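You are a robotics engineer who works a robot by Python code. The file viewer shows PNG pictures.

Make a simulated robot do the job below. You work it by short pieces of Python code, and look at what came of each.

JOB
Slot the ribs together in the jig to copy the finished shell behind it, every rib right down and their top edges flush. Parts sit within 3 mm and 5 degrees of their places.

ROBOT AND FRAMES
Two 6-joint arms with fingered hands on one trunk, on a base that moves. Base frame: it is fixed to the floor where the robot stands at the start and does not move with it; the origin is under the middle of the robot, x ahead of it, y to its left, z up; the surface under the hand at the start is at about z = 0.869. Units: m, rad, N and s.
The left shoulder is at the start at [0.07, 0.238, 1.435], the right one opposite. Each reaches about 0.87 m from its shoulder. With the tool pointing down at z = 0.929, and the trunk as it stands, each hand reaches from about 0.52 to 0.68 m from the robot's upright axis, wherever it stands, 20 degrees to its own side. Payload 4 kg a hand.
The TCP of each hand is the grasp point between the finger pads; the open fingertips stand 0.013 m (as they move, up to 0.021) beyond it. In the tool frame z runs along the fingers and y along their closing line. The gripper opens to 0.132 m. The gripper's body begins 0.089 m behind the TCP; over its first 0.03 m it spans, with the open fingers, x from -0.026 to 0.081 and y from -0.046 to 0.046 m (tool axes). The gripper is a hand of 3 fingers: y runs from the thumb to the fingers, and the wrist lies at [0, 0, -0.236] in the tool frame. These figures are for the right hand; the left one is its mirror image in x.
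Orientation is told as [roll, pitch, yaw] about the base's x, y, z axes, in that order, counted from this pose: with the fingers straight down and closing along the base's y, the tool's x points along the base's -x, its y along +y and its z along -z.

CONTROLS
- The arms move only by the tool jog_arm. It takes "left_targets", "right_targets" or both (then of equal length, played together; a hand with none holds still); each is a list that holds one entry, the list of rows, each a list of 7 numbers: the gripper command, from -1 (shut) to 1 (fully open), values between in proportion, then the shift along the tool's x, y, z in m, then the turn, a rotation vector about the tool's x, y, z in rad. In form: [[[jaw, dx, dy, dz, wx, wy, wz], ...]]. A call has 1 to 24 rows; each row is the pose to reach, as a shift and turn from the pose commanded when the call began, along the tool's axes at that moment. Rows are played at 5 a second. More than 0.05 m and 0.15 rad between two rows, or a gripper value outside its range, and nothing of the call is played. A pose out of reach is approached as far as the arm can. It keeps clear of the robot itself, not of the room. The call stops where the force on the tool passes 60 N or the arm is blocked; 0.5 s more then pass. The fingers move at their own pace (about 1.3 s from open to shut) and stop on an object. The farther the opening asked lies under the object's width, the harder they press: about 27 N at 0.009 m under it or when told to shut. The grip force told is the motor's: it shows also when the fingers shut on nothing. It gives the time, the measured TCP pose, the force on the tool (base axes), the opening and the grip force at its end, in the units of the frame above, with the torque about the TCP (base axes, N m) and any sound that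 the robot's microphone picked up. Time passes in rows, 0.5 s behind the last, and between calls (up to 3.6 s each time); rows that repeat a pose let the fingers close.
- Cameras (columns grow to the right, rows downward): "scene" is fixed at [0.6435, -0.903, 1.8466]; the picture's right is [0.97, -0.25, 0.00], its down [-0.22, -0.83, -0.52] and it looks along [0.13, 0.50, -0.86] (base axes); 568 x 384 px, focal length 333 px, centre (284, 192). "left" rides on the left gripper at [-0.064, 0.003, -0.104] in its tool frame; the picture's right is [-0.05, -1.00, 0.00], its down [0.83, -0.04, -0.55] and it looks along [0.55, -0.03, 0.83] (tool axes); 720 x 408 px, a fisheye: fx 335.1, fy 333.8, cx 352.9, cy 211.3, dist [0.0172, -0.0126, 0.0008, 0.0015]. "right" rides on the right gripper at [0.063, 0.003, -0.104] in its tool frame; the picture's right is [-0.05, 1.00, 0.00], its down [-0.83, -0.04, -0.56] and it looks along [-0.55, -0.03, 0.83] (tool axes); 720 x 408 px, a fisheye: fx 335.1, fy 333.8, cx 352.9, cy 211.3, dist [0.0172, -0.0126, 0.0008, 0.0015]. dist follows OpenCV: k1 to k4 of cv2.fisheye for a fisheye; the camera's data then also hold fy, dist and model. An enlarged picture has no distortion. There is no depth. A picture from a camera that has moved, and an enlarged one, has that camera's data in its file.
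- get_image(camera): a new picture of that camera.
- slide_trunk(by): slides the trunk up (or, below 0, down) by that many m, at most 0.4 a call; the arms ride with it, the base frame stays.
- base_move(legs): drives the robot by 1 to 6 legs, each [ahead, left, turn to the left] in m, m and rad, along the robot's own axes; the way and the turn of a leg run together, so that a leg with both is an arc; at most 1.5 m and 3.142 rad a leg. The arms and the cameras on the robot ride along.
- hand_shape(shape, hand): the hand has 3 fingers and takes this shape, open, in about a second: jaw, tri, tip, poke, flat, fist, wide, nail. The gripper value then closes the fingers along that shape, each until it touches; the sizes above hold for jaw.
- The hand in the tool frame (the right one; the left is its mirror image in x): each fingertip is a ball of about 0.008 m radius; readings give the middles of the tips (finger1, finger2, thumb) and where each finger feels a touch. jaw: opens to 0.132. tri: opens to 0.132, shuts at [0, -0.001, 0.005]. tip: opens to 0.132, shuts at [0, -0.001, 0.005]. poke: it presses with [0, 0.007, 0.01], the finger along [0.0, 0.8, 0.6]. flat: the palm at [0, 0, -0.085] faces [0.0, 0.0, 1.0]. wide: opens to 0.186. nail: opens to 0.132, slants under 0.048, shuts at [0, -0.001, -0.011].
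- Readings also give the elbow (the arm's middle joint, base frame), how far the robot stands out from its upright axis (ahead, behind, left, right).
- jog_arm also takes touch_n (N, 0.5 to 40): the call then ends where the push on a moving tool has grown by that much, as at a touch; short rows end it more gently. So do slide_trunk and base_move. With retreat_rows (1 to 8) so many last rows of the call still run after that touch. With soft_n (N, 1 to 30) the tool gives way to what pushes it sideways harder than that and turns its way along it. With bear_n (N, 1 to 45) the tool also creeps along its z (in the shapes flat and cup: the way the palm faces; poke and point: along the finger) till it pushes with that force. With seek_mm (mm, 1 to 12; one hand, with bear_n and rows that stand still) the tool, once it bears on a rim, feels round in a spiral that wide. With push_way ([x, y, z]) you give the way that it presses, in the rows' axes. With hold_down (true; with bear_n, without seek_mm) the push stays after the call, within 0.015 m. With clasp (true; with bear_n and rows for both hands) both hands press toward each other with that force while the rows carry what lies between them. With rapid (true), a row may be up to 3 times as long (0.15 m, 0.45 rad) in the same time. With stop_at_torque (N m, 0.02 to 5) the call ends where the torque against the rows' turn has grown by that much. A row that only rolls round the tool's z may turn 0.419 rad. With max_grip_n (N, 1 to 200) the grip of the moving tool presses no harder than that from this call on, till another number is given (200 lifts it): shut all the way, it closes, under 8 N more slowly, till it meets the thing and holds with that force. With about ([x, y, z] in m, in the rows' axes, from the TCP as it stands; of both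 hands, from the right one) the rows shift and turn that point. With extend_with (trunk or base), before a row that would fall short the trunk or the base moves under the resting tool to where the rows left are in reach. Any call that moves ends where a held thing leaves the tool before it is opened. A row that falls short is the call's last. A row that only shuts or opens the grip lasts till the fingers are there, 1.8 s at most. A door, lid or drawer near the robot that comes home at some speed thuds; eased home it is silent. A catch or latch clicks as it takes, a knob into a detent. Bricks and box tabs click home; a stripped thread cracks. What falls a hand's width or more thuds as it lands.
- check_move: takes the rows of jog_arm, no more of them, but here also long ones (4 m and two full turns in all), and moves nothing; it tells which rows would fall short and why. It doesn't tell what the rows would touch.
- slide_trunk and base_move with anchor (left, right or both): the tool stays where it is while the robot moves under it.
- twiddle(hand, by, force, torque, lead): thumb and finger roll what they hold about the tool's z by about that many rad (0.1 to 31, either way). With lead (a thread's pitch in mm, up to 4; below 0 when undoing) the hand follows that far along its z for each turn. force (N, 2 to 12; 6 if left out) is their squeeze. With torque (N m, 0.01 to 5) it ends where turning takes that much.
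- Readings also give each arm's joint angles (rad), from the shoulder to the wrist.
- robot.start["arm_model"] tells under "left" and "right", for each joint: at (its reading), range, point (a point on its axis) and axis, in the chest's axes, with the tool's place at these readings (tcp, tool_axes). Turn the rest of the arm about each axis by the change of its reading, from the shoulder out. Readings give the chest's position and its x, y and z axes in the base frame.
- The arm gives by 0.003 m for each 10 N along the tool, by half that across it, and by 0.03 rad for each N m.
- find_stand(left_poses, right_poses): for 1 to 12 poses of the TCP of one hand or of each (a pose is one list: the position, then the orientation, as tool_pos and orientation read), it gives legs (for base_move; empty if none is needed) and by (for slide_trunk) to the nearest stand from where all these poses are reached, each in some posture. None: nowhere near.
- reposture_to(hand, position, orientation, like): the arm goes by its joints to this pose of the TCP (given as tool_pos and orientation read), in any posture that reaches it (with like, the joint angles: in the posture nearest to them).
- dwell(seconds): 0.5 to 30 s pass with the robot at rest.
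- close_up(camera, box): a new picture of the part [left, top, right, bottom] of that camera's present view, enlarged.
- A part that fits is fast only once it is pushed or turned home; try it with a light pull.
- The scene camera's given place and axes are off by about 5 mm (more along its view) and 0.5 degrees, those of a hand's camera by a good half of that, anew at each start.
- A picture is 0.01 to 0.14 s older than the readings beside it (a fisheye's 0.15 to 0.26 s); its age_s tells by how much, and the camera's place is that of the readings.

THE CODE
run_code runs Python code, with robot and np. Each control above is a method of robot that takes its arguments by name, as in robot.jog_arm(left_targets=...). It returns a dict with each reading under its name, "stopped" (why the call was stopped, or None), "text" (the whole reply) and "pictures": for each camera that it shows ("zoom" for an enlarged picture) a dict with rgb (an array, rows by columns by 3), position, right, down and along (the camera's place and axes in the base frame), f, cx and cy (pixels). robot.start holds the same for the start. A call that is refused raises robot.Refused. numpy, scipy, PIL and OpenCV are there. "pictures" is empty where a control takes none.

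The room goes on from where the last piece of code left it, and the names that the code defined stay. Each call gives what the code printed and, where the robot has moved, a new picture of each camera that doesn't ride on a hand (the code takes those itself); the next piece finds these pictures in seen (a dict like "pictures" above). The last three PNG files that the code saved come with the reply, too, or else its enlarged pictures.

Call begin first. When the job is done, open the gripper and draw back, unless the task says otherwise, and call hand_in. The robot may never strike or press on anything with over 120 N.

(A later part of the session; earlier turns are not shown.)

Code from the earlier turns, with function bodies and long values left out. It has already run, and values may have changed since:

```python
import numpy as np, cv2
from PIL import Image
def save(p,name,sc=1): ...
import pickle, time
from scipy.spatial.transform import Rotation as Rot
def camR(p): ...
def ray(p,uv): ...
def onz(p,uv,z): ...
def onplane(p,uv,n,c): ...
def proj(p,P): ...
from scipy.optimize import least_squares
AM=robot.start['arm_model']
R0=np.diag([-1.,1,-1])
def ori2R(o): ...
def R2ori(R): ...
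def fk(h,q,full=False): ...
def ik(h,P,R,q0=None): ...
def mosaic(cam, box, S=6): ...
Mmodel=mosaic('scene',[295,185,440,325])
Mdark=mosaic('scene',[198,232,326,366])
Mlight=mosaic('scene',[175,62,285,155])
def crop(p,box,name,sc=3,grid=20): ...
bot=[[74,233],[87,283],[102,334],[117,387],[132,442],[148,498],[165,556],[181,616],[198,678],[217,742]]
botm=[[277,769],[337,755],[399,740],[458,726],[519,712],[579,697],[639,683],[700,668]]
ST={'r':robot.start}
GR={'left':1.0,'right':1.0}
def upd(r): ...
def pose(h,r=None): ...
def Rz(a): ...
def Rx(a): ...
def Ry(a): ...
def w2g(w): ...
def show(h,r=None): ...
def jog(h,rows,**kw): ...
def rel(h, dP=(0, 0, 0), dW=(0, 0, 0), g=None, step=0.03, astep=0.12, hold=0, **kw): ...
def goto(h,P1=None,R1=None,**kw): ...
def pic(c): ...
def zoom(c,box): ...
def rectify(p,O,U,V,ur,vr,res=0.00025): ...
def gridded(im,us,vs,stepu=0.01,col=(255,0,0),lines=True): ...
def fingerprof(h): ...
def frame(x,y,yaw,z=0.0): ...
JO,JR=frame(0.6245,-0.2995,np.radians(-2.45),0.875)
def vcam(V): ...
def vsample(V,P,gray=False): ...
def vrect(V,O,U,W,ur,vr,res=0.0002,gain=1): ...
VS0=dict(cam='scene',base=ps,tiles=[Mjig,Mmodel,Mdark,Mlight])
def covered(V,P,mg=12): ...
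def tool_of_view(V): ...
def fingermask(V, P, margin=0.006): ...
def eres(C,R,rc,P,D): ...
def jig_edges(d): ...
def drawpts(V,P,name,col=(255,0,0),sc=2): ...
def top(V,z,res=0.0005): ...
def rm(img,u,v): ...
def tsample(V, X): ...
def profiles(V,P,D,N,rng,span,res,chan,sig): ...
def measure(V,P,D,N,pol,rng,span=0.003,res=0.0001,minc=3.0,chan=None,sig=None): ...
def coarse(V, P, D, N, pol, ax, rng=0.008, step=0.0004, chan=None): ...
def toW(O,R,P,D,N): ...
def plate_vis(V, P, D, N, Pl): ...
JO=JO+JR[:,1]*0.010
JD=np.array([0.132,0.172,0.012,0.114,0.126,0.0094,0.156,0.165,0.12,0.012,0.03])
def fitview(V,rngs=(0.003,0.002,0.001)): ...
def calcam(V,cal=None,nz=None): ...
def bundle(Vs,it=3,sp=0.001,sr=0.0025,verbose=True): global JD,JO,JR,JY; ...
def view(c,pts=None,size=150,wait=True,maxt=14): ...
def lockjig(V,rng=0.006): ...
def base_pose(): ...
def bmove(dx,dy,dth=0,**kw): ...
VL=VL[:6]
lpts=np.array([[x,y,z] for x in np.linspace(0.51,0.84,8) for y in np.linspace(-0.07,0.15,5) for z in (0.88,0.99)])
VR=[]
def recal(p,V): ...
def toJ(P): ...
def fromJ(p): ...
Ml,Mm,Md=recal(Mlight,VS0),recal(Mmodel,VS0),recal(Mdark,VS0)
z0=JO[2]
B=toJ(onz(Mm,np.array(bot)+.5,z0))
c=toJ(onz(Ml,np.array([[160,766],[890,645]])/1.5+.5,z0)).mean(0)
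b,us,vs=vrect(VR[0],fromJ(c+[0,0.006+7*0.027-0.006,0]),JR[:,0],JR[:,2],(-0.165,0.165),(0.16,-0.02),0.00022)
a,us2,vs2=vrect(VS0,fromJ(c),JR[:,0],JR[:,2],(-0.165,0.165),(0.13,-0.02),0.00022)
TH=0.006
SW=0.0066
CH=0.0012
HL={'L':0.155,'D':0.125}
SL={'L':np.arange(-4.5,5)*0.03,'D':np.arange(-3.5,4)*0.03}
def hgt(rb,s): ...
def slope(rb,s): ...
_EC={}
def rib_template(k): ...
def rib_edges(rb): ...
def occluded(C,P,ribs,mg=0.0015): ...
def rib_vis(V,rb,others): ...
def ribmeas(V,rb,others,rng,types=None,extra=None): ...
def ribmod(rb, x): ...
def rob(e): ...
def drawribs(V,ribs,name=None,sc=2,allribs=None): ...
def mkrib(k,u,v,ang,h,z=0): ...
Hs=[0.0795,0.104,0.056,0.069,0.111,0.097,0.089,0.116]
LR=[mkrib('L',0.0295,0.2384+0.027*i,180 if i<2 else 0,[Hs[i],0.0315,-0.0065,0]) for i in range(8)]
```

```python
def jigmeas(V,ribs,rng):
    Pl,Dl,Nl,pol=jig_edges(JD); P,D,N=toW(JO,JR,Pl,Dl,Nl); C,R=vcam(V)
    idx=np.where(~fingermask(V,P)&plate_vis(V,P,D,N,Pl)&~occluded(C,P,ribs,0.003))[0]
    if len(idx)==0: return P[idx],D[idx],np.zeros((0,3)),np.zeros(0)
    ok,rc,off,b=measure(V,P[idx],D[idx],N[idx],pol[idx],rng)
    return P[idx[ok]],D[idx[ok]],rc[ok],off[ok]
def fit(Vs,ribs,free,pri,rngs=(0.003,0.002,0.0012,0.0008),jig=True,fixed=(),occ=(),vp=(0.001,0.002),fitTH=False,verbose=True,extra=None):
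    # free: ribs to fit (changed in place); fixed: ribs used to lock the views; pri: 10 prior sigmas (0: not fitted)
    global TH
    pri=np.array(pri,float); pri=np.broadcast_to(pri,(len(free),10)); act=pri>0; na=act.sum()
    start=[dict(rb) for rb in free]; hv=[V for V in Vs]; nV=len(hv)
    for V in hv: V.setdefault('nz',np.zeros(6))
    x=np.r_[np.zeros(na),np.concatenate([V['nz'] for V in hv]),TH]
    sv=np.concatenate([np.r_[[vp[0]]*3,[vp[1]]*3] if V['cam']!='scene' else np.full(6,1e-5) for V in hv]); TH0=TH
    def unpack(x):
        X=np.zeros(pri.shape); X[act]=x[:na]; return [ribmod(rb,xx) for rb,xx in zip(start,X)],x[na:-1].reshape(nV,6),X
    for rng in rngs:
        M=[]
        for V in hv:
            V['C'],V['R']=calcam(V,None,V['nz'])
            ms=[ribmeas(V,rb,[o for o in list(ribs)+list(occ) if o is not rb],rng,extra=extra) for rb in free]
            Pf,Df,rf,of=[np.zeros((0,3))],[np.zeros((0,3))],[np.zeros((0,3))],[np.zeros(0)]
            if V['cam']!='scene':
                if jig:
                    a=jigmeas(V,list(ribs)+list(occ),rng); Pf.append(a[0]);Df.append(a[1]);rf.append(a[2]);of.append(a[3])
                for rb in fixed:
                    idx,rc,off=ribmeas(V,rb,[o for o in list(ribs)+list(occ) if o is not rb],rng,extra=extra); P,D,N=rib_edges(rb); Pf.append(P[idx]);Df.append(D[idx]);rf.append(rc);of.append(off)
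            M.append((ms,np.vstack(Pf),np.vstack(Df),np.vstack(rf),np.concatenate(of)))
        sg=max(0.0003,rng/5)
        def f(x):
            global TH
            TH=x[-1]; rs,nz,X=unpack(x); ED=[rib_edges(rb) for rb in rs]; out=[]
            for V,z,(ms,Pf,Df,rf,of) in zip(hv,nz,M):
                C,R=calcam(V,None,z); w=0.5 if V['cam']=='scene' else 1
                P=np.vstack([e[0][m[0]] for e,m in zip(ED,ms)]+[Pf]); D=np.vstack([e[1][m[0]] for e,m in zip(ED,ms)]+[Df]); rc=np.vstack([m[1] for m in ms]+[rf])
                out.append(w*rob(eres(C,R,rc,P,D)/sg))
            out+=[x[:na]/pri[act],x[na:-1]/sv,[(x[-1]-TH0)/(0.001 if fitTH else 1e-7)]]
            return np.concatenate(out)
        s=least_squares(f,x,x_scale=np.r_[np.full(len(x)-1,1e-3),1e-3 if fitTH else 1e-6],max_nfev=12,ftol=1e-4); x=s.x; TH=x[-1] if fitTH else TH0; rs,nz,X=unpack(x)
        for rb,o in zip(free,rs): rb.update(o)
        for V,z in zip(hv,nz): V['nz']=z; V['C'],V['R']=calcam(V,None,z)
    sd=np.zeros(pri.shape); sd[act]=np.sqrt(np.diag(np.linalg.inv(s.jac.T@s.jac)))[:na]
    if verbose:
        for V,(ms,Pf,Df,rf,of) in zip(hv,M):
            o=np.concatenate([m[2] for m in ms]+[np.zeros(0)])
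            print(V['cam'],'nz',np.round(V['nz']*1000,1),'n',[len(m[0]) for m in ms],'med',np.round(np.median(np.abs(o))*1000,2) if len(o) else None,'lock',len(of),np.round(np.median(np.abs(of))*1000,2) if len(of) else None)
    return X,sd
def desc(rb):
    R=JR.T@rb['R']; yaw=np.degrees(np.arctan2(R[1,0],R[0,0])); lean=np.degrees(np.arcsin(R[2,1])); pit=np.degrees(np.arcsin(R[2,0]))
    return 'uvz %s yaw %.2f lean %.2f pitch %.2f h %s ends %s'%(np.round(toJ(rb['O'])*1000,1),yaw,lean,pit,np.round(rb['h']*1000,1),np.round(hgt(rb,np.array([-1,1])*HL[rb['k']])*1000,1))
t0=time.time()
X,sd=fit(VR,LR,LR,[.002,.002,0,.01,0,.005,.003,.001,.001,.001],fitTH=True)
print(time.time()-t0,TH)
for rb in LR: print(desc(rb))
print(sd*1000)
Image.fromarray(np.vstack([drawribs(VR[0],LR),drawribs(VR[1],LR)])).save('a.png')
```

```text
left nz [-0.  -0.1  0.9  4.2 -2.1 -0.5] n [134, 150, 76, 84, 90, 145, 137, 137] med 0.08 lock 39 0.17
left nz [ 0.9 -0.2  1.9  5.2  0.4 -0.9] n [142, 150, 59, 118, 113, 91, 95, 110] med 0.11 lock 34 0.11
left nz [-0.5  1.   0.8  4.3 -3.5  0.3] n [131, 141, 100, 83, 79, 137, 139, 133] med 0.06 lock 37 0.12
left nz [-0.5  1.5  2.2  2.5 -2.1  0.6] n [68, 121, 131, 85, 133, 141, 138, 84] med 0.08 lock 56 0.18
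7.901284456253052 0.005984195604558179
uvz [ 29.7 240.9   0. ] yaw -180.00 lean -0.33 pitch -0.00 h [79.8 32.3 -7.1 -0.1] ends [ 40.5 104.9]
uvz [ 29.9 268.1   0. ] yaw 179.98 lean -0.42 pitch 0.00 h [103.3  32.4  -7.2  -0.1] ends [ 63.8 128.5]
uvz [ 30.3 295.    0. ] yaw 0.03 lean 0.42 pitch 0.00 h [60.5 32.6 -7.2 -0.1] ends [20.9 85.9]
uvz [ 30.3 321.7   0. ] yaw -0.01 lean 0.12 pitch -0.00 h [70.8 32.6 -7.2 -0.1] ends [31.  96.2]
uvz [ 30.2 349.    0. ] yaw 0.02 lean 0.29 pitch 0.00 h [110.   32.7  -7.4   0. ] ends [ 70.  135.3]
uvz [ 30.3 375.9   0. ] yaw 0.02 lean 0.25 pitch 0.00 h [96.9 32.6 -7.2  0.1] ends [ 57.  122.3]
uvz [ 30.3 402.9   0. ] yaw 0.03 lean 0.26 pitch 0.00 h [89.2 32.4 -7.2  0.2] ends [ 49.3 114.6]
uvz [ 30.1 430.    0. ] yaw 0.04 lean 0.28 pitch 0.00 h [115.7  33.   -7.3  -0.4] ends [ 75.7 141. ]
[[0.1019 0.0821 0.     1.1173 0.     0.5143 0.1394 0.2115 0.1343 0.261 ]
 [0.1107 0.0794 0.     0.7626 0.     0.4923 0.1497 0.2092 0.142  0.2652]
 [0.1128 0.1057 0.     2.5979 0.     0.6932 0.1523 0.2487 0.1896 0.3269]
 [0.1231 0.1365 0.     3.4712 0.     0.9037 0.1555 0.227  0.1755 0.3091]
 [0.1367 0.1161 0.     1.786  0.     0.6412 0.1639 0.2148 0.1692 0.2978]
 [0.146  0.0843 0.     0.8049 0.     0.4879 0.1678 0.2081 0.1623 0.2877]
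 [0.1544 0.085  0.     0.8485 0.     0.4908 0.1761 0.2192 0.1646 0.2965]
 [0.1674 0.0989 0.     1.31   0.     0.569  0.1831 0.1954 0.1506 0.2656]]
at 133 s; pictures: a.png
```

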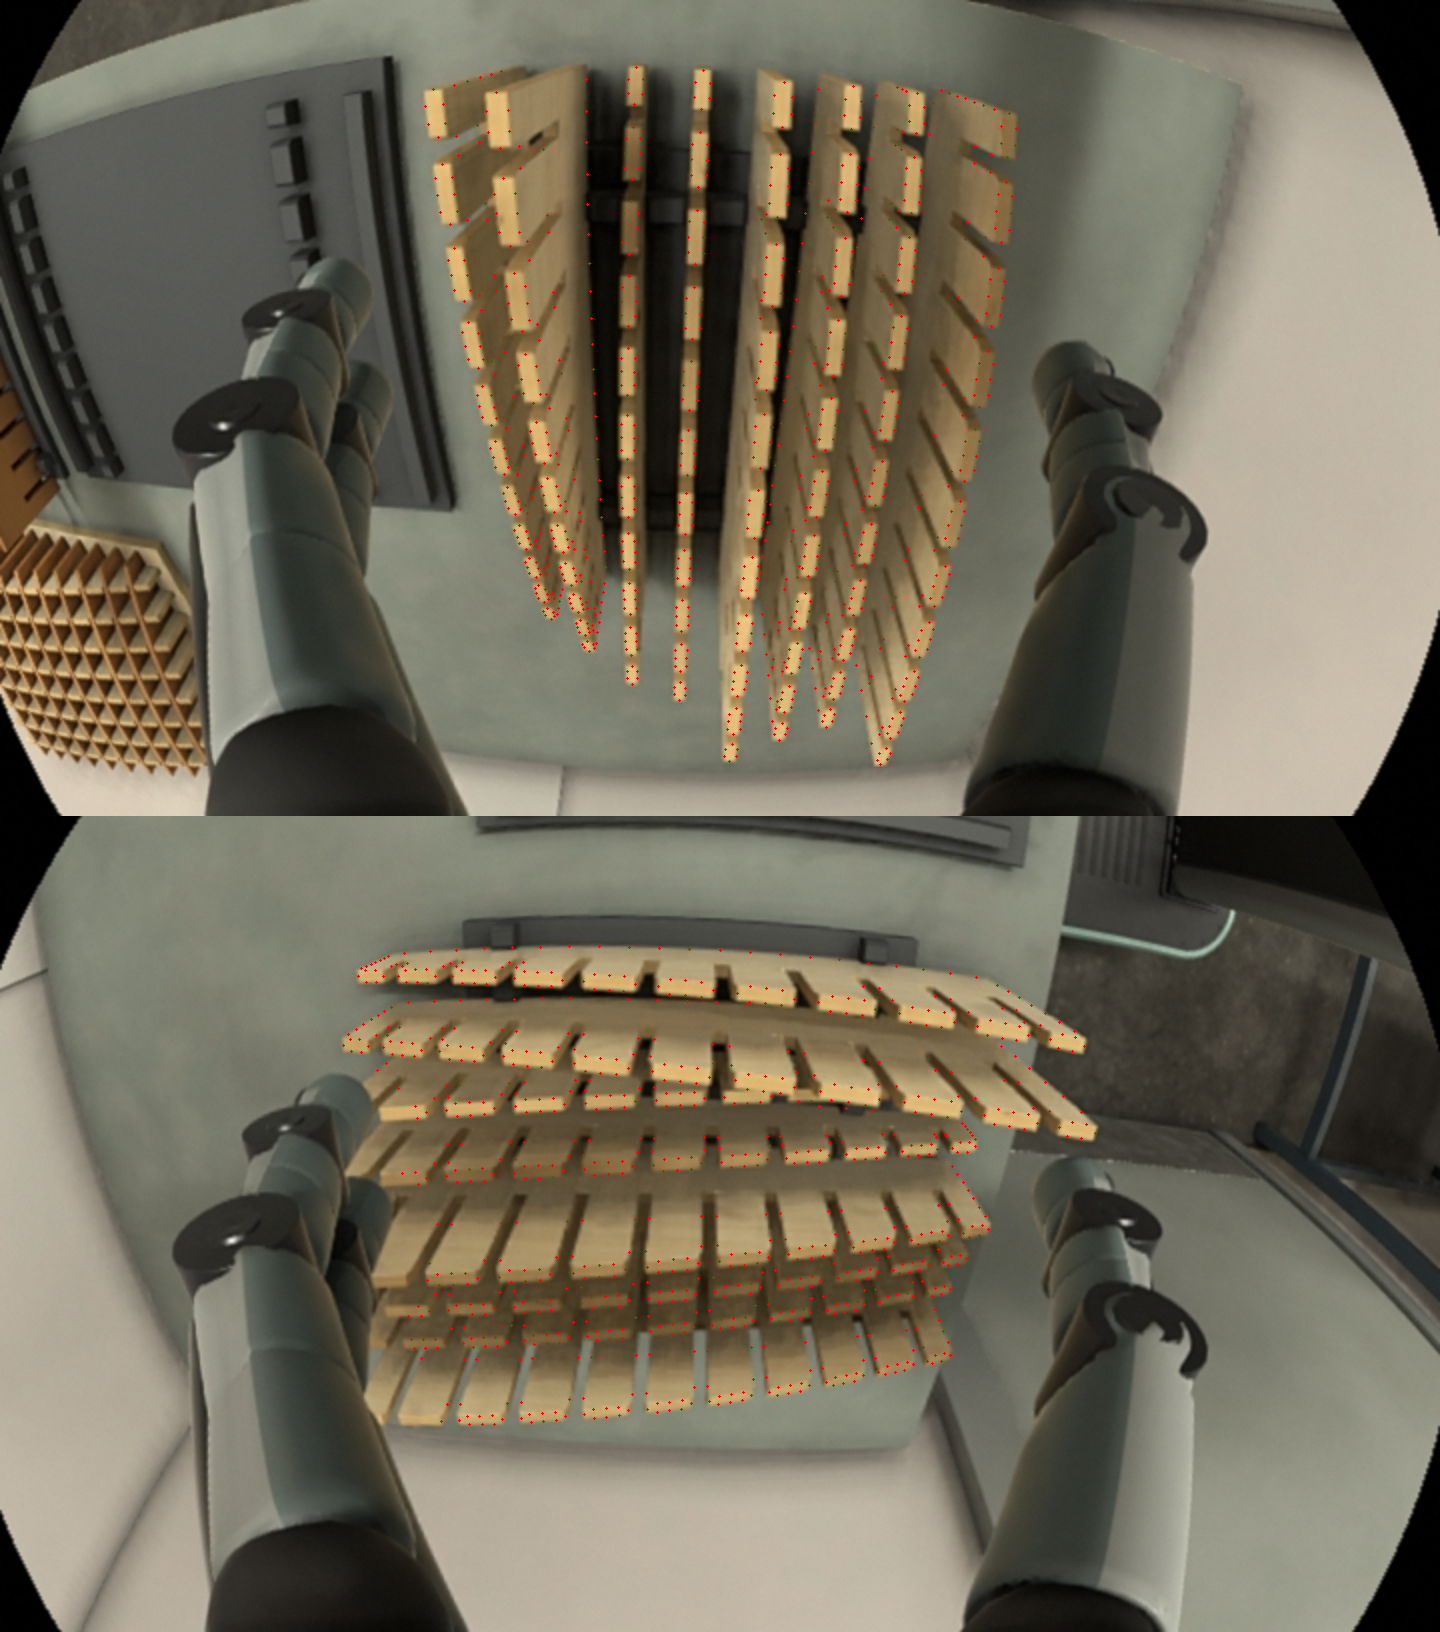

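```python
TH=0.006
for i,rb in enumerate(LR):
    p=toJ(rb['O']); rb.update(mkrib('L',p[0],p[1],180 if i<2 else 0,[rb['h'][0]-0.0015,0.0326,-0.0072,0],0.0015))
for V in VR: V['nz']=np.zeros(6)
X,sd=fit(VR,LR,LR,[.002,.002,.001,0,0,.005,.002,.001,.001,0],rngs=(0.002,0.0012,0.0008,0.0008))
for rb in LR: print(desc(rb))
print(sd*1000)
```

```text
left nz [ 0.   0.8 -0.2 -1.  -1.9 -0.6] n [134, 150, 76, 84, 90, 145, 138, 136] med 0.07 lock 39 0.12
left nz [ 1.   0.9  1.2 -0.5  0.5 -1.1] n [142, 149, 60, 117, 112, 91, 95, 111] med 0.1 lock 35 0.18
left nz [-0.4  2.1 -0.4 -0.8 -3.5  0.1] n [132, 141, 99, 83, 79, 136, 139, 130] med 0.07 lock 37 0.11
left nz [-0.5  2.5  0.8 -1.9 -2.3  0.5] n [68, 120, 131, 85, 133, 141, 139, 84] med 0.08 lock 57 0.08
uvz [ 29.7 240.7  -0.8] yaw 179.99 lean 0.00 pitch 0.00 h [79.9 32.2 -7.1  0. ] ends [ 40.5 105. ]
uvz [ 29.9 267.7  -1.7] yaw 179.99 lean 0.00 pitch 0.00 h [104.2  32.4  -7.2   0. ] ends [ 64.6 129.4]
uvz [ 30.3 294.7   1.3] yaw 0.00 lean 0.00 pitch 0.00 h [58.2 32.7 -7.3  0. ] ends [18.3 83.6]
uvz [ 30.3 321.8   1.3] yaw 0.02 lean 0.00 pitch 0.00 h [68.4 32.7 -7.2  0. ] ends [28.4 93.8]
uvz [ 30.2 348.8   1.2] yaw 0.01 lean 0.00 pitch 0.00 h [107.5  32.7  -7.4   0. ] ends [ 67.4 132.8]
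uvz [ 30.3 375.8  -2.2] yaw 0.01 lean 0.00 pitch 0.00 h [97.6 32.7 -7.2  0. ] ends [ 57.7 123. ]
uvz [ 30.3 402.8  -1.9] yaw 0.02 lean 0.00 pitch 0.00 h [89.6 32.7 -7.3  0. ] ends [ 49.6 114.9]
uvz [ 30.2 429.8   2.6] yaw 0.02 lean 0.00 pitch 0.00 h [111.4  32.9  -7.4   0. ] ends [ 71.1 136.8]
[[0.0999 0.0787 0.4442 0.     0.     0.489  0.4469 0.1158 0.1341 0.    ]
 [0.1088 0.0794 0.2709 0.     0.     0.474  0.2591 0.1093 0.1441 0.    ]
 [0.1105 0.0799 0.895  0.     0.     0.5179 0.9033 0.1486 0.1864 0.    ]
 [0.1208 0.08   0.895  0.     0.     0.4945 0.9035 0.1226 0.1747 0.    ]
 [0.1342 0.0835 0.895  0.     0.     0.501  0.904  0.1178 0.1685 0.    ]
 [0.1432 0.0811 0.3065 0.     0.     0.4732 0.2892 0.1166 0.161  0.    ]
 [0.1514 0.0821 0.3321 0.     0.     0.4741 0.319  0.1208 0.1606 0.    ]
 [0.1642 0.086  0.6813 0.     0.     0.5141 0.6783 0.1184 0.1488 0.    ]]
at 133 s; pictures: none, as the robot has not moved
```

```python
tops=[0.0791,0.1025,0.0595,0.0697,0.1087,0.0954,0.0877,0.1140]; slotL=[3,6,1,2,7,5,4,8]
for i,rb in enumerate(LR):
    p=toJ(rb['O']); rb.update(mkrib('L',p[0],p[1],180 if i<2 else 0,[tops[i],0.0326,-0.0072,0],0)); rb['n']=slotL[i]
def chest():
    r=ST['r']; return np.array(r['chest position']),np.array(r['chest axes']).T
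def check(h,P1,R1,n=8):
    P,R=pose(h); d=R.T@(np.array(P1)-P); w=R.T@Rot.from_matrix(R1@R.T).as_rotvec()
    return robot.check_move(**{h+'_targets':[[[float(GR[h]),*map(float,d*(i+1)/n),*map(float,w*(i+1)/n)] for i in range(n)]]})['text']
by=base_pose()[1]
for P1,R1 in [([0.42,by-0.28,1.10],Ry(np.radians(-35))@R0),([0.22,by-0.29,0.97],Ry(np.radians(-10))@R0)]:
    t=check('right',P1,R1); print(t[:300])
    if 'fall short' in t: break
    r=goto('right',P1,R1,step=0.04); show('right')
print(ST['r']['stands out'],ST['r']['right_joint angles'])
def graspR(Rrib,ang):
    # left hand: tool x toward the rib's tall end, tool z down, tilted to the top edge's normal
    return Rrib@Ry(-ang)@np.diag([1.,-1,-1])
Rj=JR@Rz(np.radians(-90)); Rp=graspR(Rj,np.radians(11.2)); print(R2ori(Rp))
for y in [0.0,0.05,0.09,0.13,0.32,0.36,0.40]:
    for z in [-0.35,-0.45]:
        for x in [0.60,0.65]:
            q0=np.array(AM['left']['at']); q0[6]=-2.8 if y<0.2 else 2.8
            q,e=ik('left',np.array([x,y,z]),Rp,q0); print(x,y,z,np.round(q,2),round(e,4))
```

```text
every row is in reach
right fingertips at the last pose, as now bent (base frame): [[0.411, -0.5, 1.089], [0.43, -0.5, 1.103], [0.42, -0.524, 1.097]]
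right pos [ 0.418  -0.5125  1.1008] ori [ 0.005 -0.612 -0.003] F [0.1 0.5 0.4] T [0.03 0.01 0.02] w 0.0075 gf 0.0 stop None t 134.6
every row is in reach
right fingertips at the last pose, as now bent (base frame): [[0.209, -0.511, 0.963], [0.232, -0.511, 0.967], [0.22, -0.535, 0.966]]
right pos [ 0.2187 -0.5217  0.9687] ori [-0.003 -0.174  0.   ] F [ 0.8  0.1 -0.1] T [-0.02 -0.01 -0.02] w 0.0075 gf 0.0 stop None t 136.4
[0.71, 0.235, 0.415, 0.429] [-0.824, 0.398, 0.0, 2.323, 0.215, -1.295, -1.286]
[0.     0.1955 1.5236]
0.6 0.0 -0.35 [ 0.8  -0.39  0.    1.04 -0.08 -1.83 -2.93] 0.0
0.65 0.0 -0.35 [ 1.08 -0.32  0.    0.55  0.04 -1.61 -2.9 ] 0.0
0.6 0.0 -0.45 [ 0.77 -0.35  0.    0.79 -0.05 -1.55 -2.95] 0.0
0.65 0.0 -0.45 [ 1.11 -0.3   0.    0.19  0.06 -1.25 -2.94] 0.0127
0.6 0.05 -0.35 [ 0.76 -0.3   0.    1.14 -0.02 -1.9  -2.99] 0.0
0.65 0.05 -0.35 [ 0.99 -0.25  0.    0.74  0.06 -1.71 -2.97] 0.0
0.6 0.05 -0.45 [ 0.71 -0.27  0.    0.91 -0.01 -1.62 -3.  ] 0.0034
0.65 0.05 -0.45 [ 1.09 -0.23  0.    0.25  0.09 -1.31 -3.  ] 0.0036
0.6 0.09 -0.35 [ 0.75 -0.22  0.    1.19  0.04 -1.94 -3.  ] 0.0067
0.65 0.09 -0.35 [ 0.95 -0.19  0.    0.82  0.09 -1.77 -3.  ] 0.0053
0.6 0.09 -0.45 [ 0.69 -0.21  0.    0.97  0.03 -1.67 -3.  ] 0.0162
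0.65 0.09 -0.45 [ 0.97 -0.18  0.    0.48  0.07 -1.44 -3.  ] 0.0159
0.6 0.13 -0.35 [ 0.74 -0.14  0.    1.24  0.11 -1.97 -3.  ] 0.0157
0.65 0.13 -0.35 [ 0.92 -0.13  0.    0.9   0.12 -1.81 -3.  ] 0.0182
0.6 0.13 -0.45 [ 0.67 -0.14  0.    1.03  0.08 -1.7  -3.  ] 0.028
0.65 0.13 -0.45 [ 0.91 -0.13  0.    0.61  0.08 -1.51 -3.  ] 0.0296
0.6 0.32 -0.35 [ 0.79  0.27  0.    1.1   0.41 -1.94  3.  ] 0.0125
0.65 0.32 -0.35 [ 0.98  0.23  0.    0.77  0.32 -1.8   2.97] 0.0
0.6 0.32 -0.45 [ 0.7   0.25  0.    0.95  0.38 -1.7   2.97] 0.0
0.65 0.32 -0.45 [ 1.12  0.2   0.    0.19  0.28 -1.37  2.84] 0.0001
0.6 0.36 -0.35 [ 0.78  0.35  0.    1.09  0.46 -1.93  3.  ] 0.0
0.65 0.36 -0.35 [ 1.03  0.29  0.    0.65  0.34 -1.76  2.89] 0.0
0.6 0.36 -0.45 [ 0.74  0.31  0.    0.86  0.42 -1.67  2.91] 0.0
0.65 0.36 -0.45 [ 1.11  0.26  0.    0.19  0.31 -1.37  2.79] 0.0074
0.6 0.4 -0.35 [ 0.82  0.41  0.    0.99  0.49 -1.9   2.92] 0.0
0.65 0.4 -0.35 [ 1.13  0.34  0.    0.45  0.33 -1.67  2.8 ] 0.0
0.6 0.4 -0.45 [ 0.8   0.37  0.    0.73  0.44 -1.62  2.82] 0.0
0.65 0.4 -0.45 [ 1.11  0.32  0.    0.19  0.33 -1.36  2.73] 0.0166
at 136 s; pictures: scene
```

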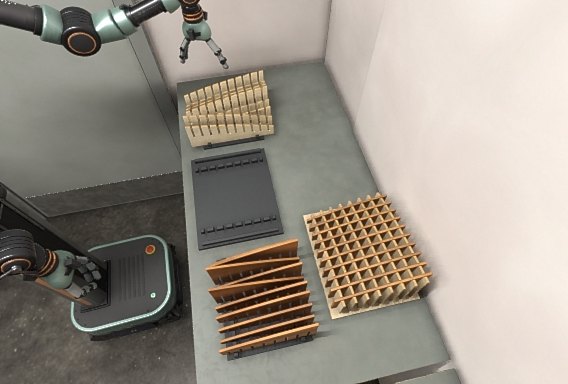

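```python
r=rel('right',(-0.06,0.02,0.0)); show('right'); print(r['stands out'])
def truepose(V):
    T,R=pose(V['cam'],V['r']); return T+V['nz'][:3],Rot.from_rotvec(V['nz'][3:]).as_matrix()@R
def grasp_pose(rb,s,g,tilt=True):
    ang=np.arctan(slope(rb,s)) if tilt else 0.0
    R=graspR(rb['R'],ang); top=rb['O']+rb['R']@np.array([s,0,hgt(rb,s)])
    return top+R[:,2]*(g-0.0045),R
def stand(Pw,relxy,tol=0.012):
    c,_=chest(); d=np.array(Pw[:2])-np.array(relxy)-c[:2]
    Rc=chest()[1]; yaw=np.arctan2(Rc[1,0],Rc[0,0])
    if np.abs(d).max()>tol:
        d=Rz(-yaw)[:2,:2]@d; bmove(d[0],d[1],-yaw if abs(yaw)>0.01 else 0)
def trunk_to(z):
    c,_=chest(); by=min(z-c[2],ST['r']['trunk travel left (down, up)'][1]-0.003)
    if abs(by)>0.003: upd(robot.slide_trunk(by=float(by)))
def turn(h,dyaw,**kw): return rel(h,(0,0,0),(0,0,dyaw),astep=0.14,**kw)
def yaw_now(h):
    # unwrapped yaw of the hand from the wrist's roll joint
    q=ST['r'][h+'_joint angles']; y=R2ori(pose(h)[1])[2]; est=(q[6]-1.573) if h=='left' else -(q[6]+1.571)
    return y+2*np.pi*np.round((est-y)/(2*np.pi))
def ribpts(rbs,n=9):
    return np.vstack([[rb['O']+rb['R']@np.array([s,0,hgt(rb,s)*a]) for s in np.linspace(-1,1,n)*HL[rb['k']] for a in (0,0.5,1)] for rb in rbs])
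def toppts(rbs,n=12):
    return np.vstack([[rb['O']+rb['R']@np.array([s,0,hgt(rb,s)]) for s in np.linspace(-1,1,n)*HL[rb['k']]] for rb in rbs])
def locate(h,ribs,near,verbose=True,jig=False,size=150):
    V=view(h,toppts(near),size=size,maxt=6)
    fit([V],ribs,[],np.zeros((0,10)),fixed=near,jig=jig,vp=(0.0015,0.003),verbose=verbose); return V
def err(V,P1,R1):
    P,R=truepose(V); return P1-P,Rot.from_matrix(R1@R.T).as_rotvec()
rb=LR[7]; Pg,Rg=grasp_pose(rb,0.021,0.007); print(Pg,R2ori(Rg))
c,_=chest(); r=goto('left',c+[0.63,0.24,-0.375]); r=turn('left',np.radians(-182.7)-yaw_now('left'),g=w2g(0.03)); show('left')
stand(Pg,(0.63,0.24))
r=goto('left',[Pg[0],Pg[1],1.11],Rg); show('left')
trunk_to(Pg[2]+0.42); show('left')
r=goto('left',Pg+[0,0,0.025],Rg,g=w2g(0.02),hold=2); show('left')
for it in range(3):
    V=locate('left',LR,LR[5:]); e=err(V,Pg+[0,0,0.025],Rg); print('err',e[0]*1000,e[1]*1000)
    if it<2: r=rel('left',*e,hold=1)
drawribs(V,LR,'a.png');
```

```text
right pos [ 0.1596 -0.5032  0.9694] ori [-0.005 -0.175  0.   ] F [-0.3  0.5  0.2] T [ 0.01 -0.01  0.04] w 0.0075 gf 0.0 stop None t 137.4
[0.709, 0.249, 0.416, 0.388]
[0.6991 0.1359 0.9863] [0.     0.1952 3.0944]
left pos [0.631  0.0067 1.113 ] ori [0.    0.007 3.093] F [-0.7 -0.5  0.1] T [-0.02  0.   -0.03] w 0.0299 gf 0.1 stop None t 146.1
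base [0.0715, -0.1018, 0.001] chest [0.0716, -0.1023, 1.4885] stop None
left pos [0.6977 0.1345 1.1106] ori [-0.003  0.196  3.093] F [0.6 1.1 0.5] T [ 0.   -0.01  0.  ] w 0.03 gf 0.1 stop None t 149.6
left pos [0.6994 0.1345 1.0292] ori [-0.003  0.198  3.093] F [0.  0.5 0.4] T [0.   0.02 0.05] w 0.03 gf 0.0 stop None t 151.2
left pos [0.699  0.1356 1.0108] ori [0.006 0.197 3.094] F [ 0.5 -0.9 -0.1] T [-0.04  0.04  0.02] w 0.0217 gf 0.1 stop None t 152.3
left nz [-0.8  0.9  0.  -4.1 -1.5  1. ] n [] med None lock 121 0.06
err [ 1.0906 -0.6403  0.3617] [10.0485  2.9783  0.5526]
left nz [-0.8  0.8 -0.7 -3.5 -1.4 -0.1] n [] med None lock 121 0.08
err [0.4609 1.4361 0.1932] [-0.671  -4.6294 -0.2516]
left nz [-0.2 -0.1 -0.1 -3.7 -1.8  0. ] n [] med None lock 121 0.07
err [-0.0993 -0.3551  0.946 ] [-0.5288 -4.1867  0.6628]
at 155 s; pictures: scene, a.png
```

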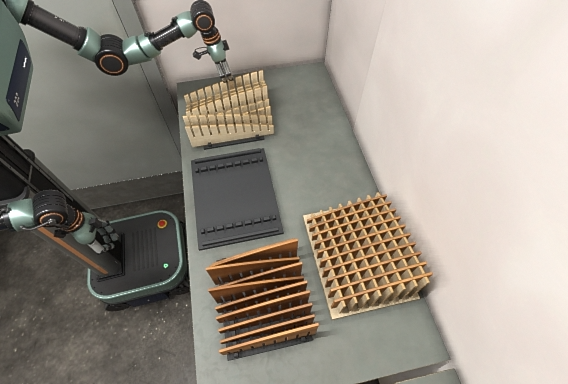

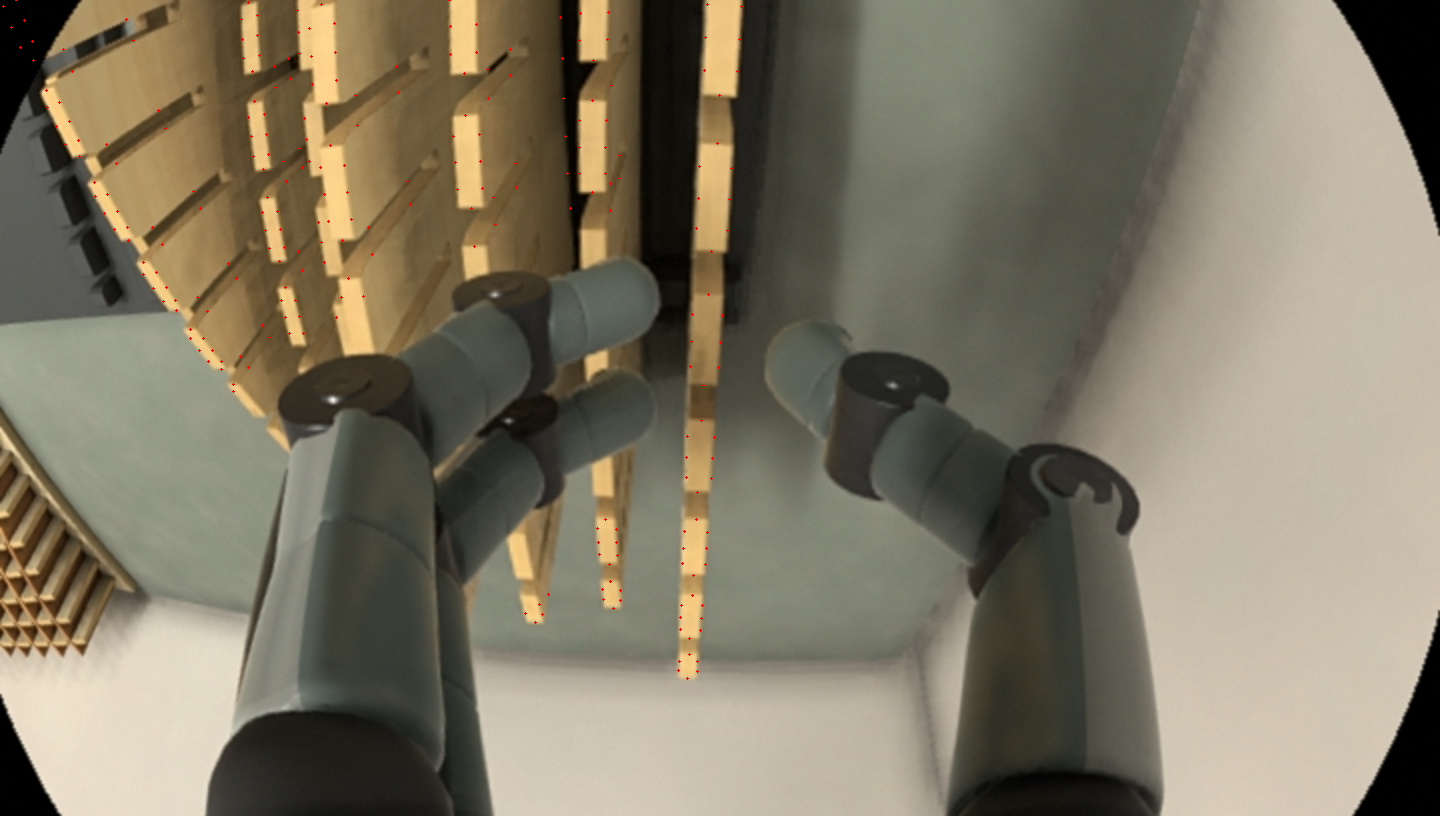

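```python
r=rel('left',e[0]+[0,0,-0.025],g=w2g(0.015),step=0.005,touch_n=3,hold=2); show('left')
V=locate('left',LR,LR[5:]); e=err(V,Pg,Rg); print('err',e[0]*1000,e[1]*1000)
r=jog('left',[[-1,0,0,0,0,0,0]]*4); print(r['text'])
V2=view('left',toppts([rb]),maxt=4)
Image.fromarray(np.vstack([drawribs(V,LR,None,1),drawribs(V2,LR,None,1)])).save('a.png')
```

```text
left pos [0.7003 0.1352 0.9878] ori [-0.004  0.189  3.093] F [-0.4  0.6  0.8] T [-0.01  0.05  0.  ] w 0.0146 gf 0.1 stop None t 157.0
left nz [ 0.4  1.3 -0.5 -3.7 -2.2 -0.3] n [] med None lock 107 0.08
err [-1.4954 -0.4748 -0.8841] [-0.5171 -3.8285  0.9494]
clock: 159.3
left_tool_pos: [0.6997, 0.1346, 0.9866]
left_orientation: [-0.004, 0.189, 3.093]
left_contact_force: [-0.1, 0.5, -0.1]
left_mean force: [-0.11, -0.11, 0.12]
left_ft_torque: [-0.05, 0.03, 0.01]
left_width: 0.0027
left_finger_force: 27.3
left_shape: jaw
left_fingertips: [[-0.0126, 0.009, 0.0049], [0.012, 0.0098, 0.0056], [0.0001, -0.008, 0.0035]]
left_touch: [[-0.0121, 0.0042, 0.0044], [0.0115, 0.0039, 0.0051], [0.0005, -0.0019, 0.003]]
left_joint angles: [0.599, 0.0, 0.0, 1.253, 0.005, -1.663, -1.621]
left_elbow: [0.3453, 0.1346, 1.1626]
right_tool_pos: [0.2269, -0.373, 0.8868]
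right_orientation: [-0.003, -0.174, -0.001]
right_contact_force: [0.2, 0.4, 1.0]
right_mean force: [-0.04, -0.08, -0.2]
right_ft_torque: [-0.01, -0.01, 0.03]
right_width: 0.0075
right_finger_force: 0.1
right_shape: jaw
right_fingertips: [[0.013, 0.0124, 0.0059], [-0.0124, 0.0125, 0.0057], [0.0, -0.0122, 0.0041]]
right_joint angles: [-1.028, 0.278, 0.0, 2.377, 0.101, -1.164, -1.347]
right_elbow: [-0.1108, -0.4293, 1.2212]
left joints allow a turn about the tool's z of: [1.396, -4.538]
trunk travel left (down, up): [-0.852, 0.088]
robot x, y, heading: [0.0713, -0.102, 0.001]
stands out: [0.654, 0.27, 0.292, 0.387]
chest position: [0.0713, -0.1031, 1.4067]
chest axes: [[1.0, 0.0027, -0.0015], [-0.0027, 1.0, 0.0002], [0.0015, -0.0002, 1.0]]
at 160 s; pictures: scene, a.png
```

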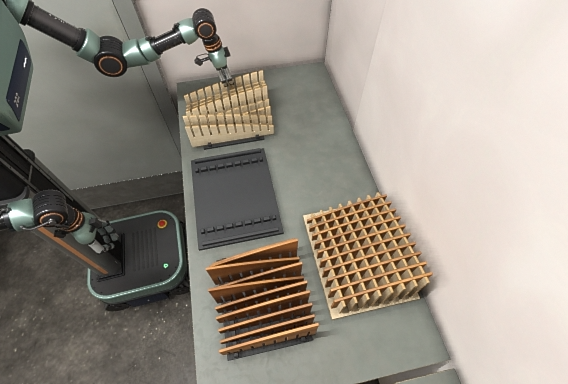

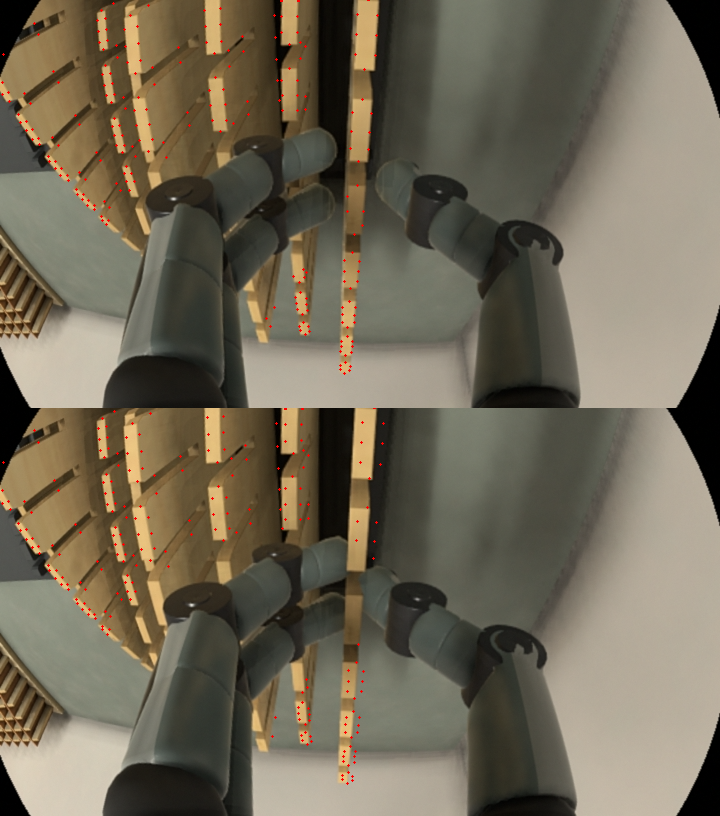

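```python
Pt,Rt=truepose(V)
HELD=dict(rb=rb,O=Rt.T@(rb['O']-Pt),R=Rt.T@rb['R'])
def held_at(P,R):
    o=dict(HELD['rb']); o['O']=P+R@HELD['O']; o['R']=R@HELD['R']; return o
r=rel('left',(0,0,0.02),step=0.004,touch_n=6); show('left')
r=rel('left',(0,0,0.03),step=0.01,hold=3); show('left'); print(r['left_mean force'],r['left_fingertips'],r['left_touch'])
rack=[x for x in LR if x is not rb]
hb=held_at(*pose('left'))
V1=view('left',np.vstack([ribpts([hb]),toppts(LR[5:7])]),maxt=6); V2=view('scene',ribpts([hb]),wait=False)
Image.fromarray(np.hstack([t['rgb'] for t in V2['tiles'][:3]])).save('b.png')
drawribs(V1,[hb]+rack,'a.png');
```

```text
left pos [0.7011 0.1363 1.0069] ori [-0.004  0.189  3.093] F [-0.2 -0.1 -1.2] T [ 0.03 -0.02  0.02] w 0.0029 gf 26.7 stop None t 161.3
left pos [0.6997 0.1356 1.0362] ori [-0.004  0.189  3.093] F [ 0.   0.1 -0.9] T [ 0.   -0.01  0.01] w 0.0026 gf 27.0 stop None t 162.7
[0.0, -0.18, -1.37] [[-0.0126, 0.009, 0.0049], [0.012, 0.0098, 0.0056], [0.0001, -0.008, 0.0035]] [[-0.0119, 0.0052, 0.0048], [0.0122, 0.0038, 0.0047], [0.0, -0.0019, 0.0042]]
at 163 s; pictures: scene, b.png, a.png
```

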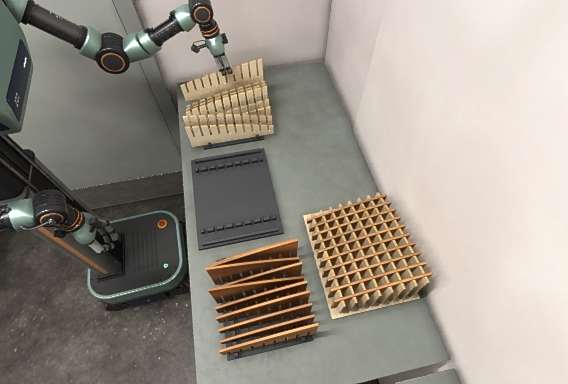

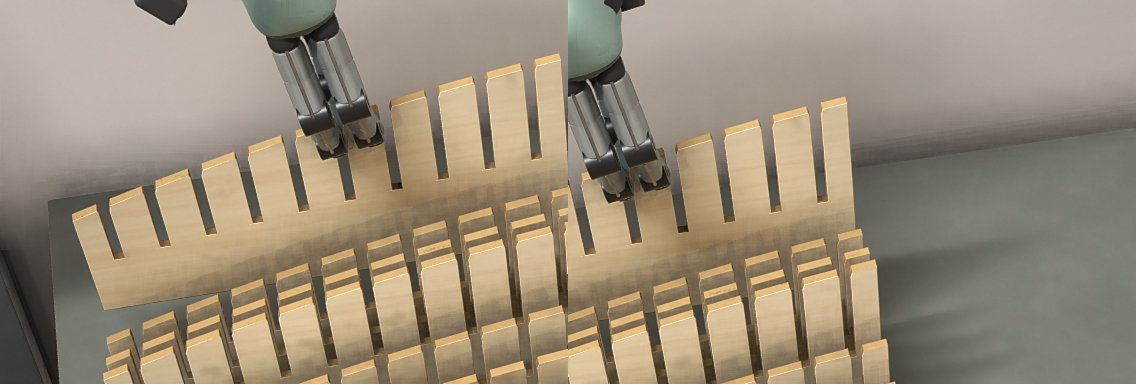

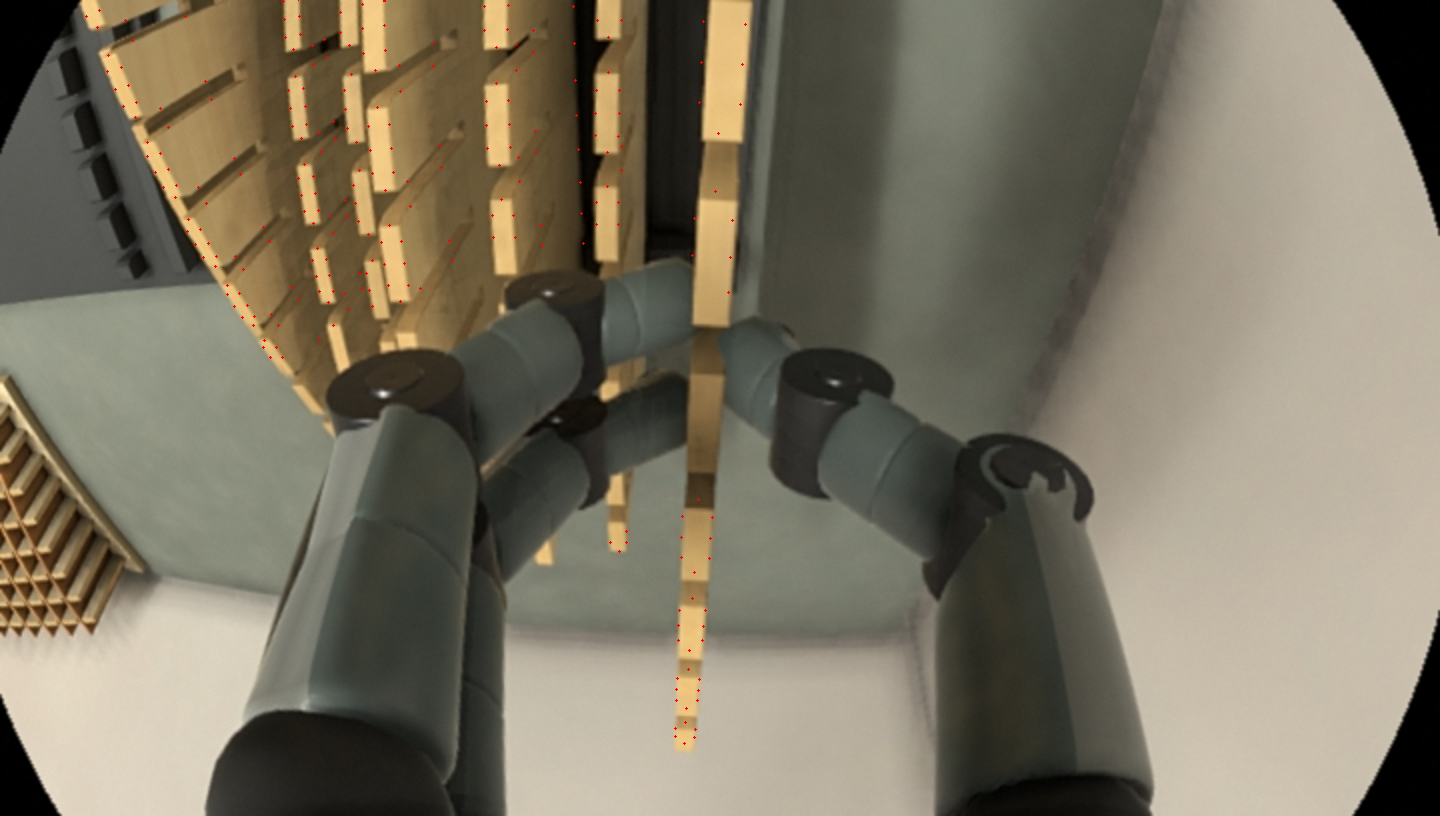

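```python
print('behind',onz(VL[0]['base'],[[230,295],[331,302],[252,382]],0))
def heading():
    Rc=chest()[1]; return np.arctan2(Rc[1,0],Rc[0,0])
def stand(Pw,relxy,hd=0.0,tol=0.012):
    c,_=chest(); yaw=heading(); tgt=np.array(Pw[:2])-Rz(hd)[:2,:2]@np.array(relxy); d=tgt-c[:2]; dth=hd-yaw
    assert -0.2<tgt[0]<0.14 and -1.1<tgt[1]<-0.05, tgt
    if abs(dth)<0.012: dth=0.0
    if np.abs(d).max()>tol or dth:
        d=Rz(-yaw-dth/2)[:2,:2]@d/np.sinc(dth/2/np.pi); r=bmove(d[0],d[1],dth)
        assert not r['stopped'], r['stopped']
def handmask(V,P):
    if V['cam']!='scene': return np.ones(len(P),bool)
    C,_=vcam(V); out=np.ones(len(P),bool); d=P-C; L=np.linalg.norm(d,axis=1); d=d/L[:,None]
    T,R=pose('left',V['r']); w=V['r']['left_width']/2
    for x,y,z,rad in [(0,0,0,0.028+w),(0,0,-0.02,0.04+w),(0,0,-0.045,0.058),(0,0,-0.08,0.056),(0,0,-0.12,0.055),(-0.065,0,-0.115,0.035),(0,0,-0.17,0.05),(0,0,-0.236,0.065)]:
        X=T+R@np.array([x,y,z])-C; t=d@X; out&=~((np.linalg.norm(X-d*t[:,None],axis=1)<rad)&(t<L+0.01))
    return out
def slot_pose(rb,lift=0.0):
    o=dict(rb); n=rb['n']
    if rb['k']=='L': o['O']=fromJ([(n-4.5)*0.03,0,lift]); o['R']=JR@Rz(-np.pi/2)
    else: o['O']=fromJ([0,-(n-5.5)*0.03,lift]); o['R']=JR.copy()
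    return o
def tool_for(o):
    R=o['R']@HELD['R'].T; return o['O']-R@HELD['O'],R
trunk_to(2.0); hb=held_at(*pose('left')); r=rel('left',(0,0,1.025-hb['O'][2]),step=0.02); show('left')
Pp,Rp=tool_for(slot_pose(rb,1.025-JO[2])); print(Pp,R2ori(Rp))
stand(Pp,(0.635,0.22),np.radians(-20)); show('left')
print(check('left',Pp,Rp)[:300])
```

```text
behind [[-0.7498  0.3889  0.    ]
 [-0.748  -0.1935  0.    ]
 [-1.8482  0.4465  0.    ]]
left pos [0.7003 0.1355 1.1429] ori [-0.006  0.19   3.093] F [ 0.  -0.2 -2. ] T [-0.02  0.02 -0.01] w 0.0027 gf 26.8 stop None t 165.8
[ 0.7316 -0.319   1.1417] [-0.0003  0.1914  1.5226]
base [0.0556, -0.3121, -0.349] chest [0.0576, -0.3151, 1.4905] stop None
left pos [ 0.7315 -0.3072  1.1435] ori [-0.009  0.193  2.739] F [ 0.3 -0.6 -0.9] T [-0.01  0.   -0.03] w 0.0026 gf 27.3 stop None t 167.9
every row is in reach
left fingertips at the last pose, as now bent (base frame): [[0.724, -0.306, 1.133], [0.722, -0.33, 1.138], [0.74, -0.318, 1.137]]
at 168 s; pictures: scene
```

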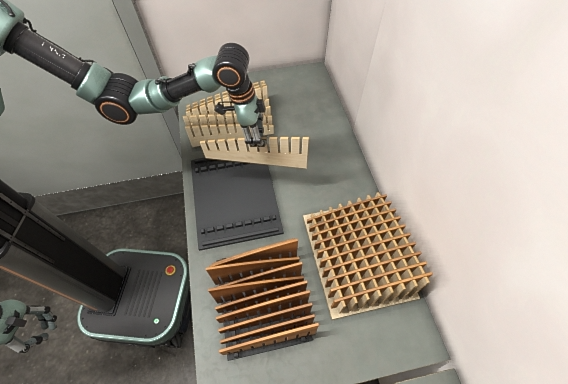

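```python
r=goto('left',Pp,Rp,astep=0.1); show('left'); print(r['left_joint angles'])
trunk_to(chest()[0][2]-0.07)
Pp,Rp=tool_for(slot_pose(rb,0.030)); r=goto('left',Pp,Rp,step=0.015,hold=1); show('left'); print(r['left_joint angles'])
placed=[]
jfar=lambda: np.array([[u,v,0.01] for u in np.linspace(-.13,.13,6) for v in [-.17,-.12,0,.12,.17]])@JR.T+JO
def seeheld(placed,verbose=True,pri=[.002,.001,.002,.03,.015,.01,0,0,0,0],rngs=(0.004,0.0025,0.0015,0.0008,0.0008),scene=True):
    hb=held_at(*pose('left'))
    V1=view('left',np.vstack([toppts([hb]),jfar()]),maxt=7); Vs=[V1]
    if scene: Vs.append(view('scene',np.vstack([ribpts([hb])]),wait=False))
    fit([V1],placed+[hb],[],np.zeros((0,10)),fixed=placed,rngs=(0.003,0.0015),verbose=False,vp=(0.0015,0.003))
    hb=held_at(*truepose(V1))
    X,sd=fit(Vs,placed+[hb],[hb],pri,fixed=placed,rngs=rngs,extra=handmask,verbose=verbose,vp=(0.0015,0.003))
    P,R=truepose(V1); HELD['O']=R.T@(hb['O']-P); HELD['R']=R.T@hb['R']
    if verbose: print(desc(hb)); print('moved',np.round(X[0,:7]*1000,1),'sd',np.round(sd[0,:7]*1000,2))
    return hb,Vs
def tilepic(V,ribs,allribs=None,n=3,sc=1):
    out=[]
    P=np.vstack([rib_edges(rb)[0][rib_vis(V,rb,[o for o in (allribs or ribs) if o is not rb])] for rb in ribs])
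    for t in V['tiles'][:n]:
        out.append(drawpts(dict(V,base=t),P,None,sc=sc))
    return np.hstack(out)
hb,Vs=seeheld(placed)
Image.fromarray(tilepic(Vs[1],[hb],sc=2,n=2)).save('b.png'); drawribs(Vs[0],[hb],'a.png');
```

```text
left pos [ 0.7317 -0.3183  1.1408] ori [0.002 0.194 1.524] F [ 0.8  0.  -1.1] T [-0.02  0.02  0.  ] w 0.0027 gf 27.2 stop None t 170.9
[0.782, 0.066, 0.0, 1.166, 0.25, -1.89, -2.8]
left pos [ 0.7308 -0.3188  1.017 ] ori [-0.008  0.187  1.515] F [ 0.4  0.2 -1.1] T [-0.02  0.02  0.04] w 0.0027 gf 26.9 stop None t 173.7
[0.731, 0.058, 0.0, 1.087, 0.227, -1.756, -2.834]
left nz [ 0.4  1.2  0.3 -2.5  0.7  0.8] n [46] med 0.02 lock 25 0.02
scene nz [0. 0. 0. 0. 0. 0.] n [39] med 0.12 lock 0 None
uvz [108.3   0.6  31.2] yaw -90.01 lean 2.20 pitch 0.32 h [114.   32.6  -7.2   0. ] ends [ 74.2 139.4]
moved [-0.3  1.2  1.1 33.3 -8.2  6.5  0. ] sd [0.41 0.25 0.52 3.5  4.17 1.32 0.  ]
at 174 s; pictures: scene, a.png
```

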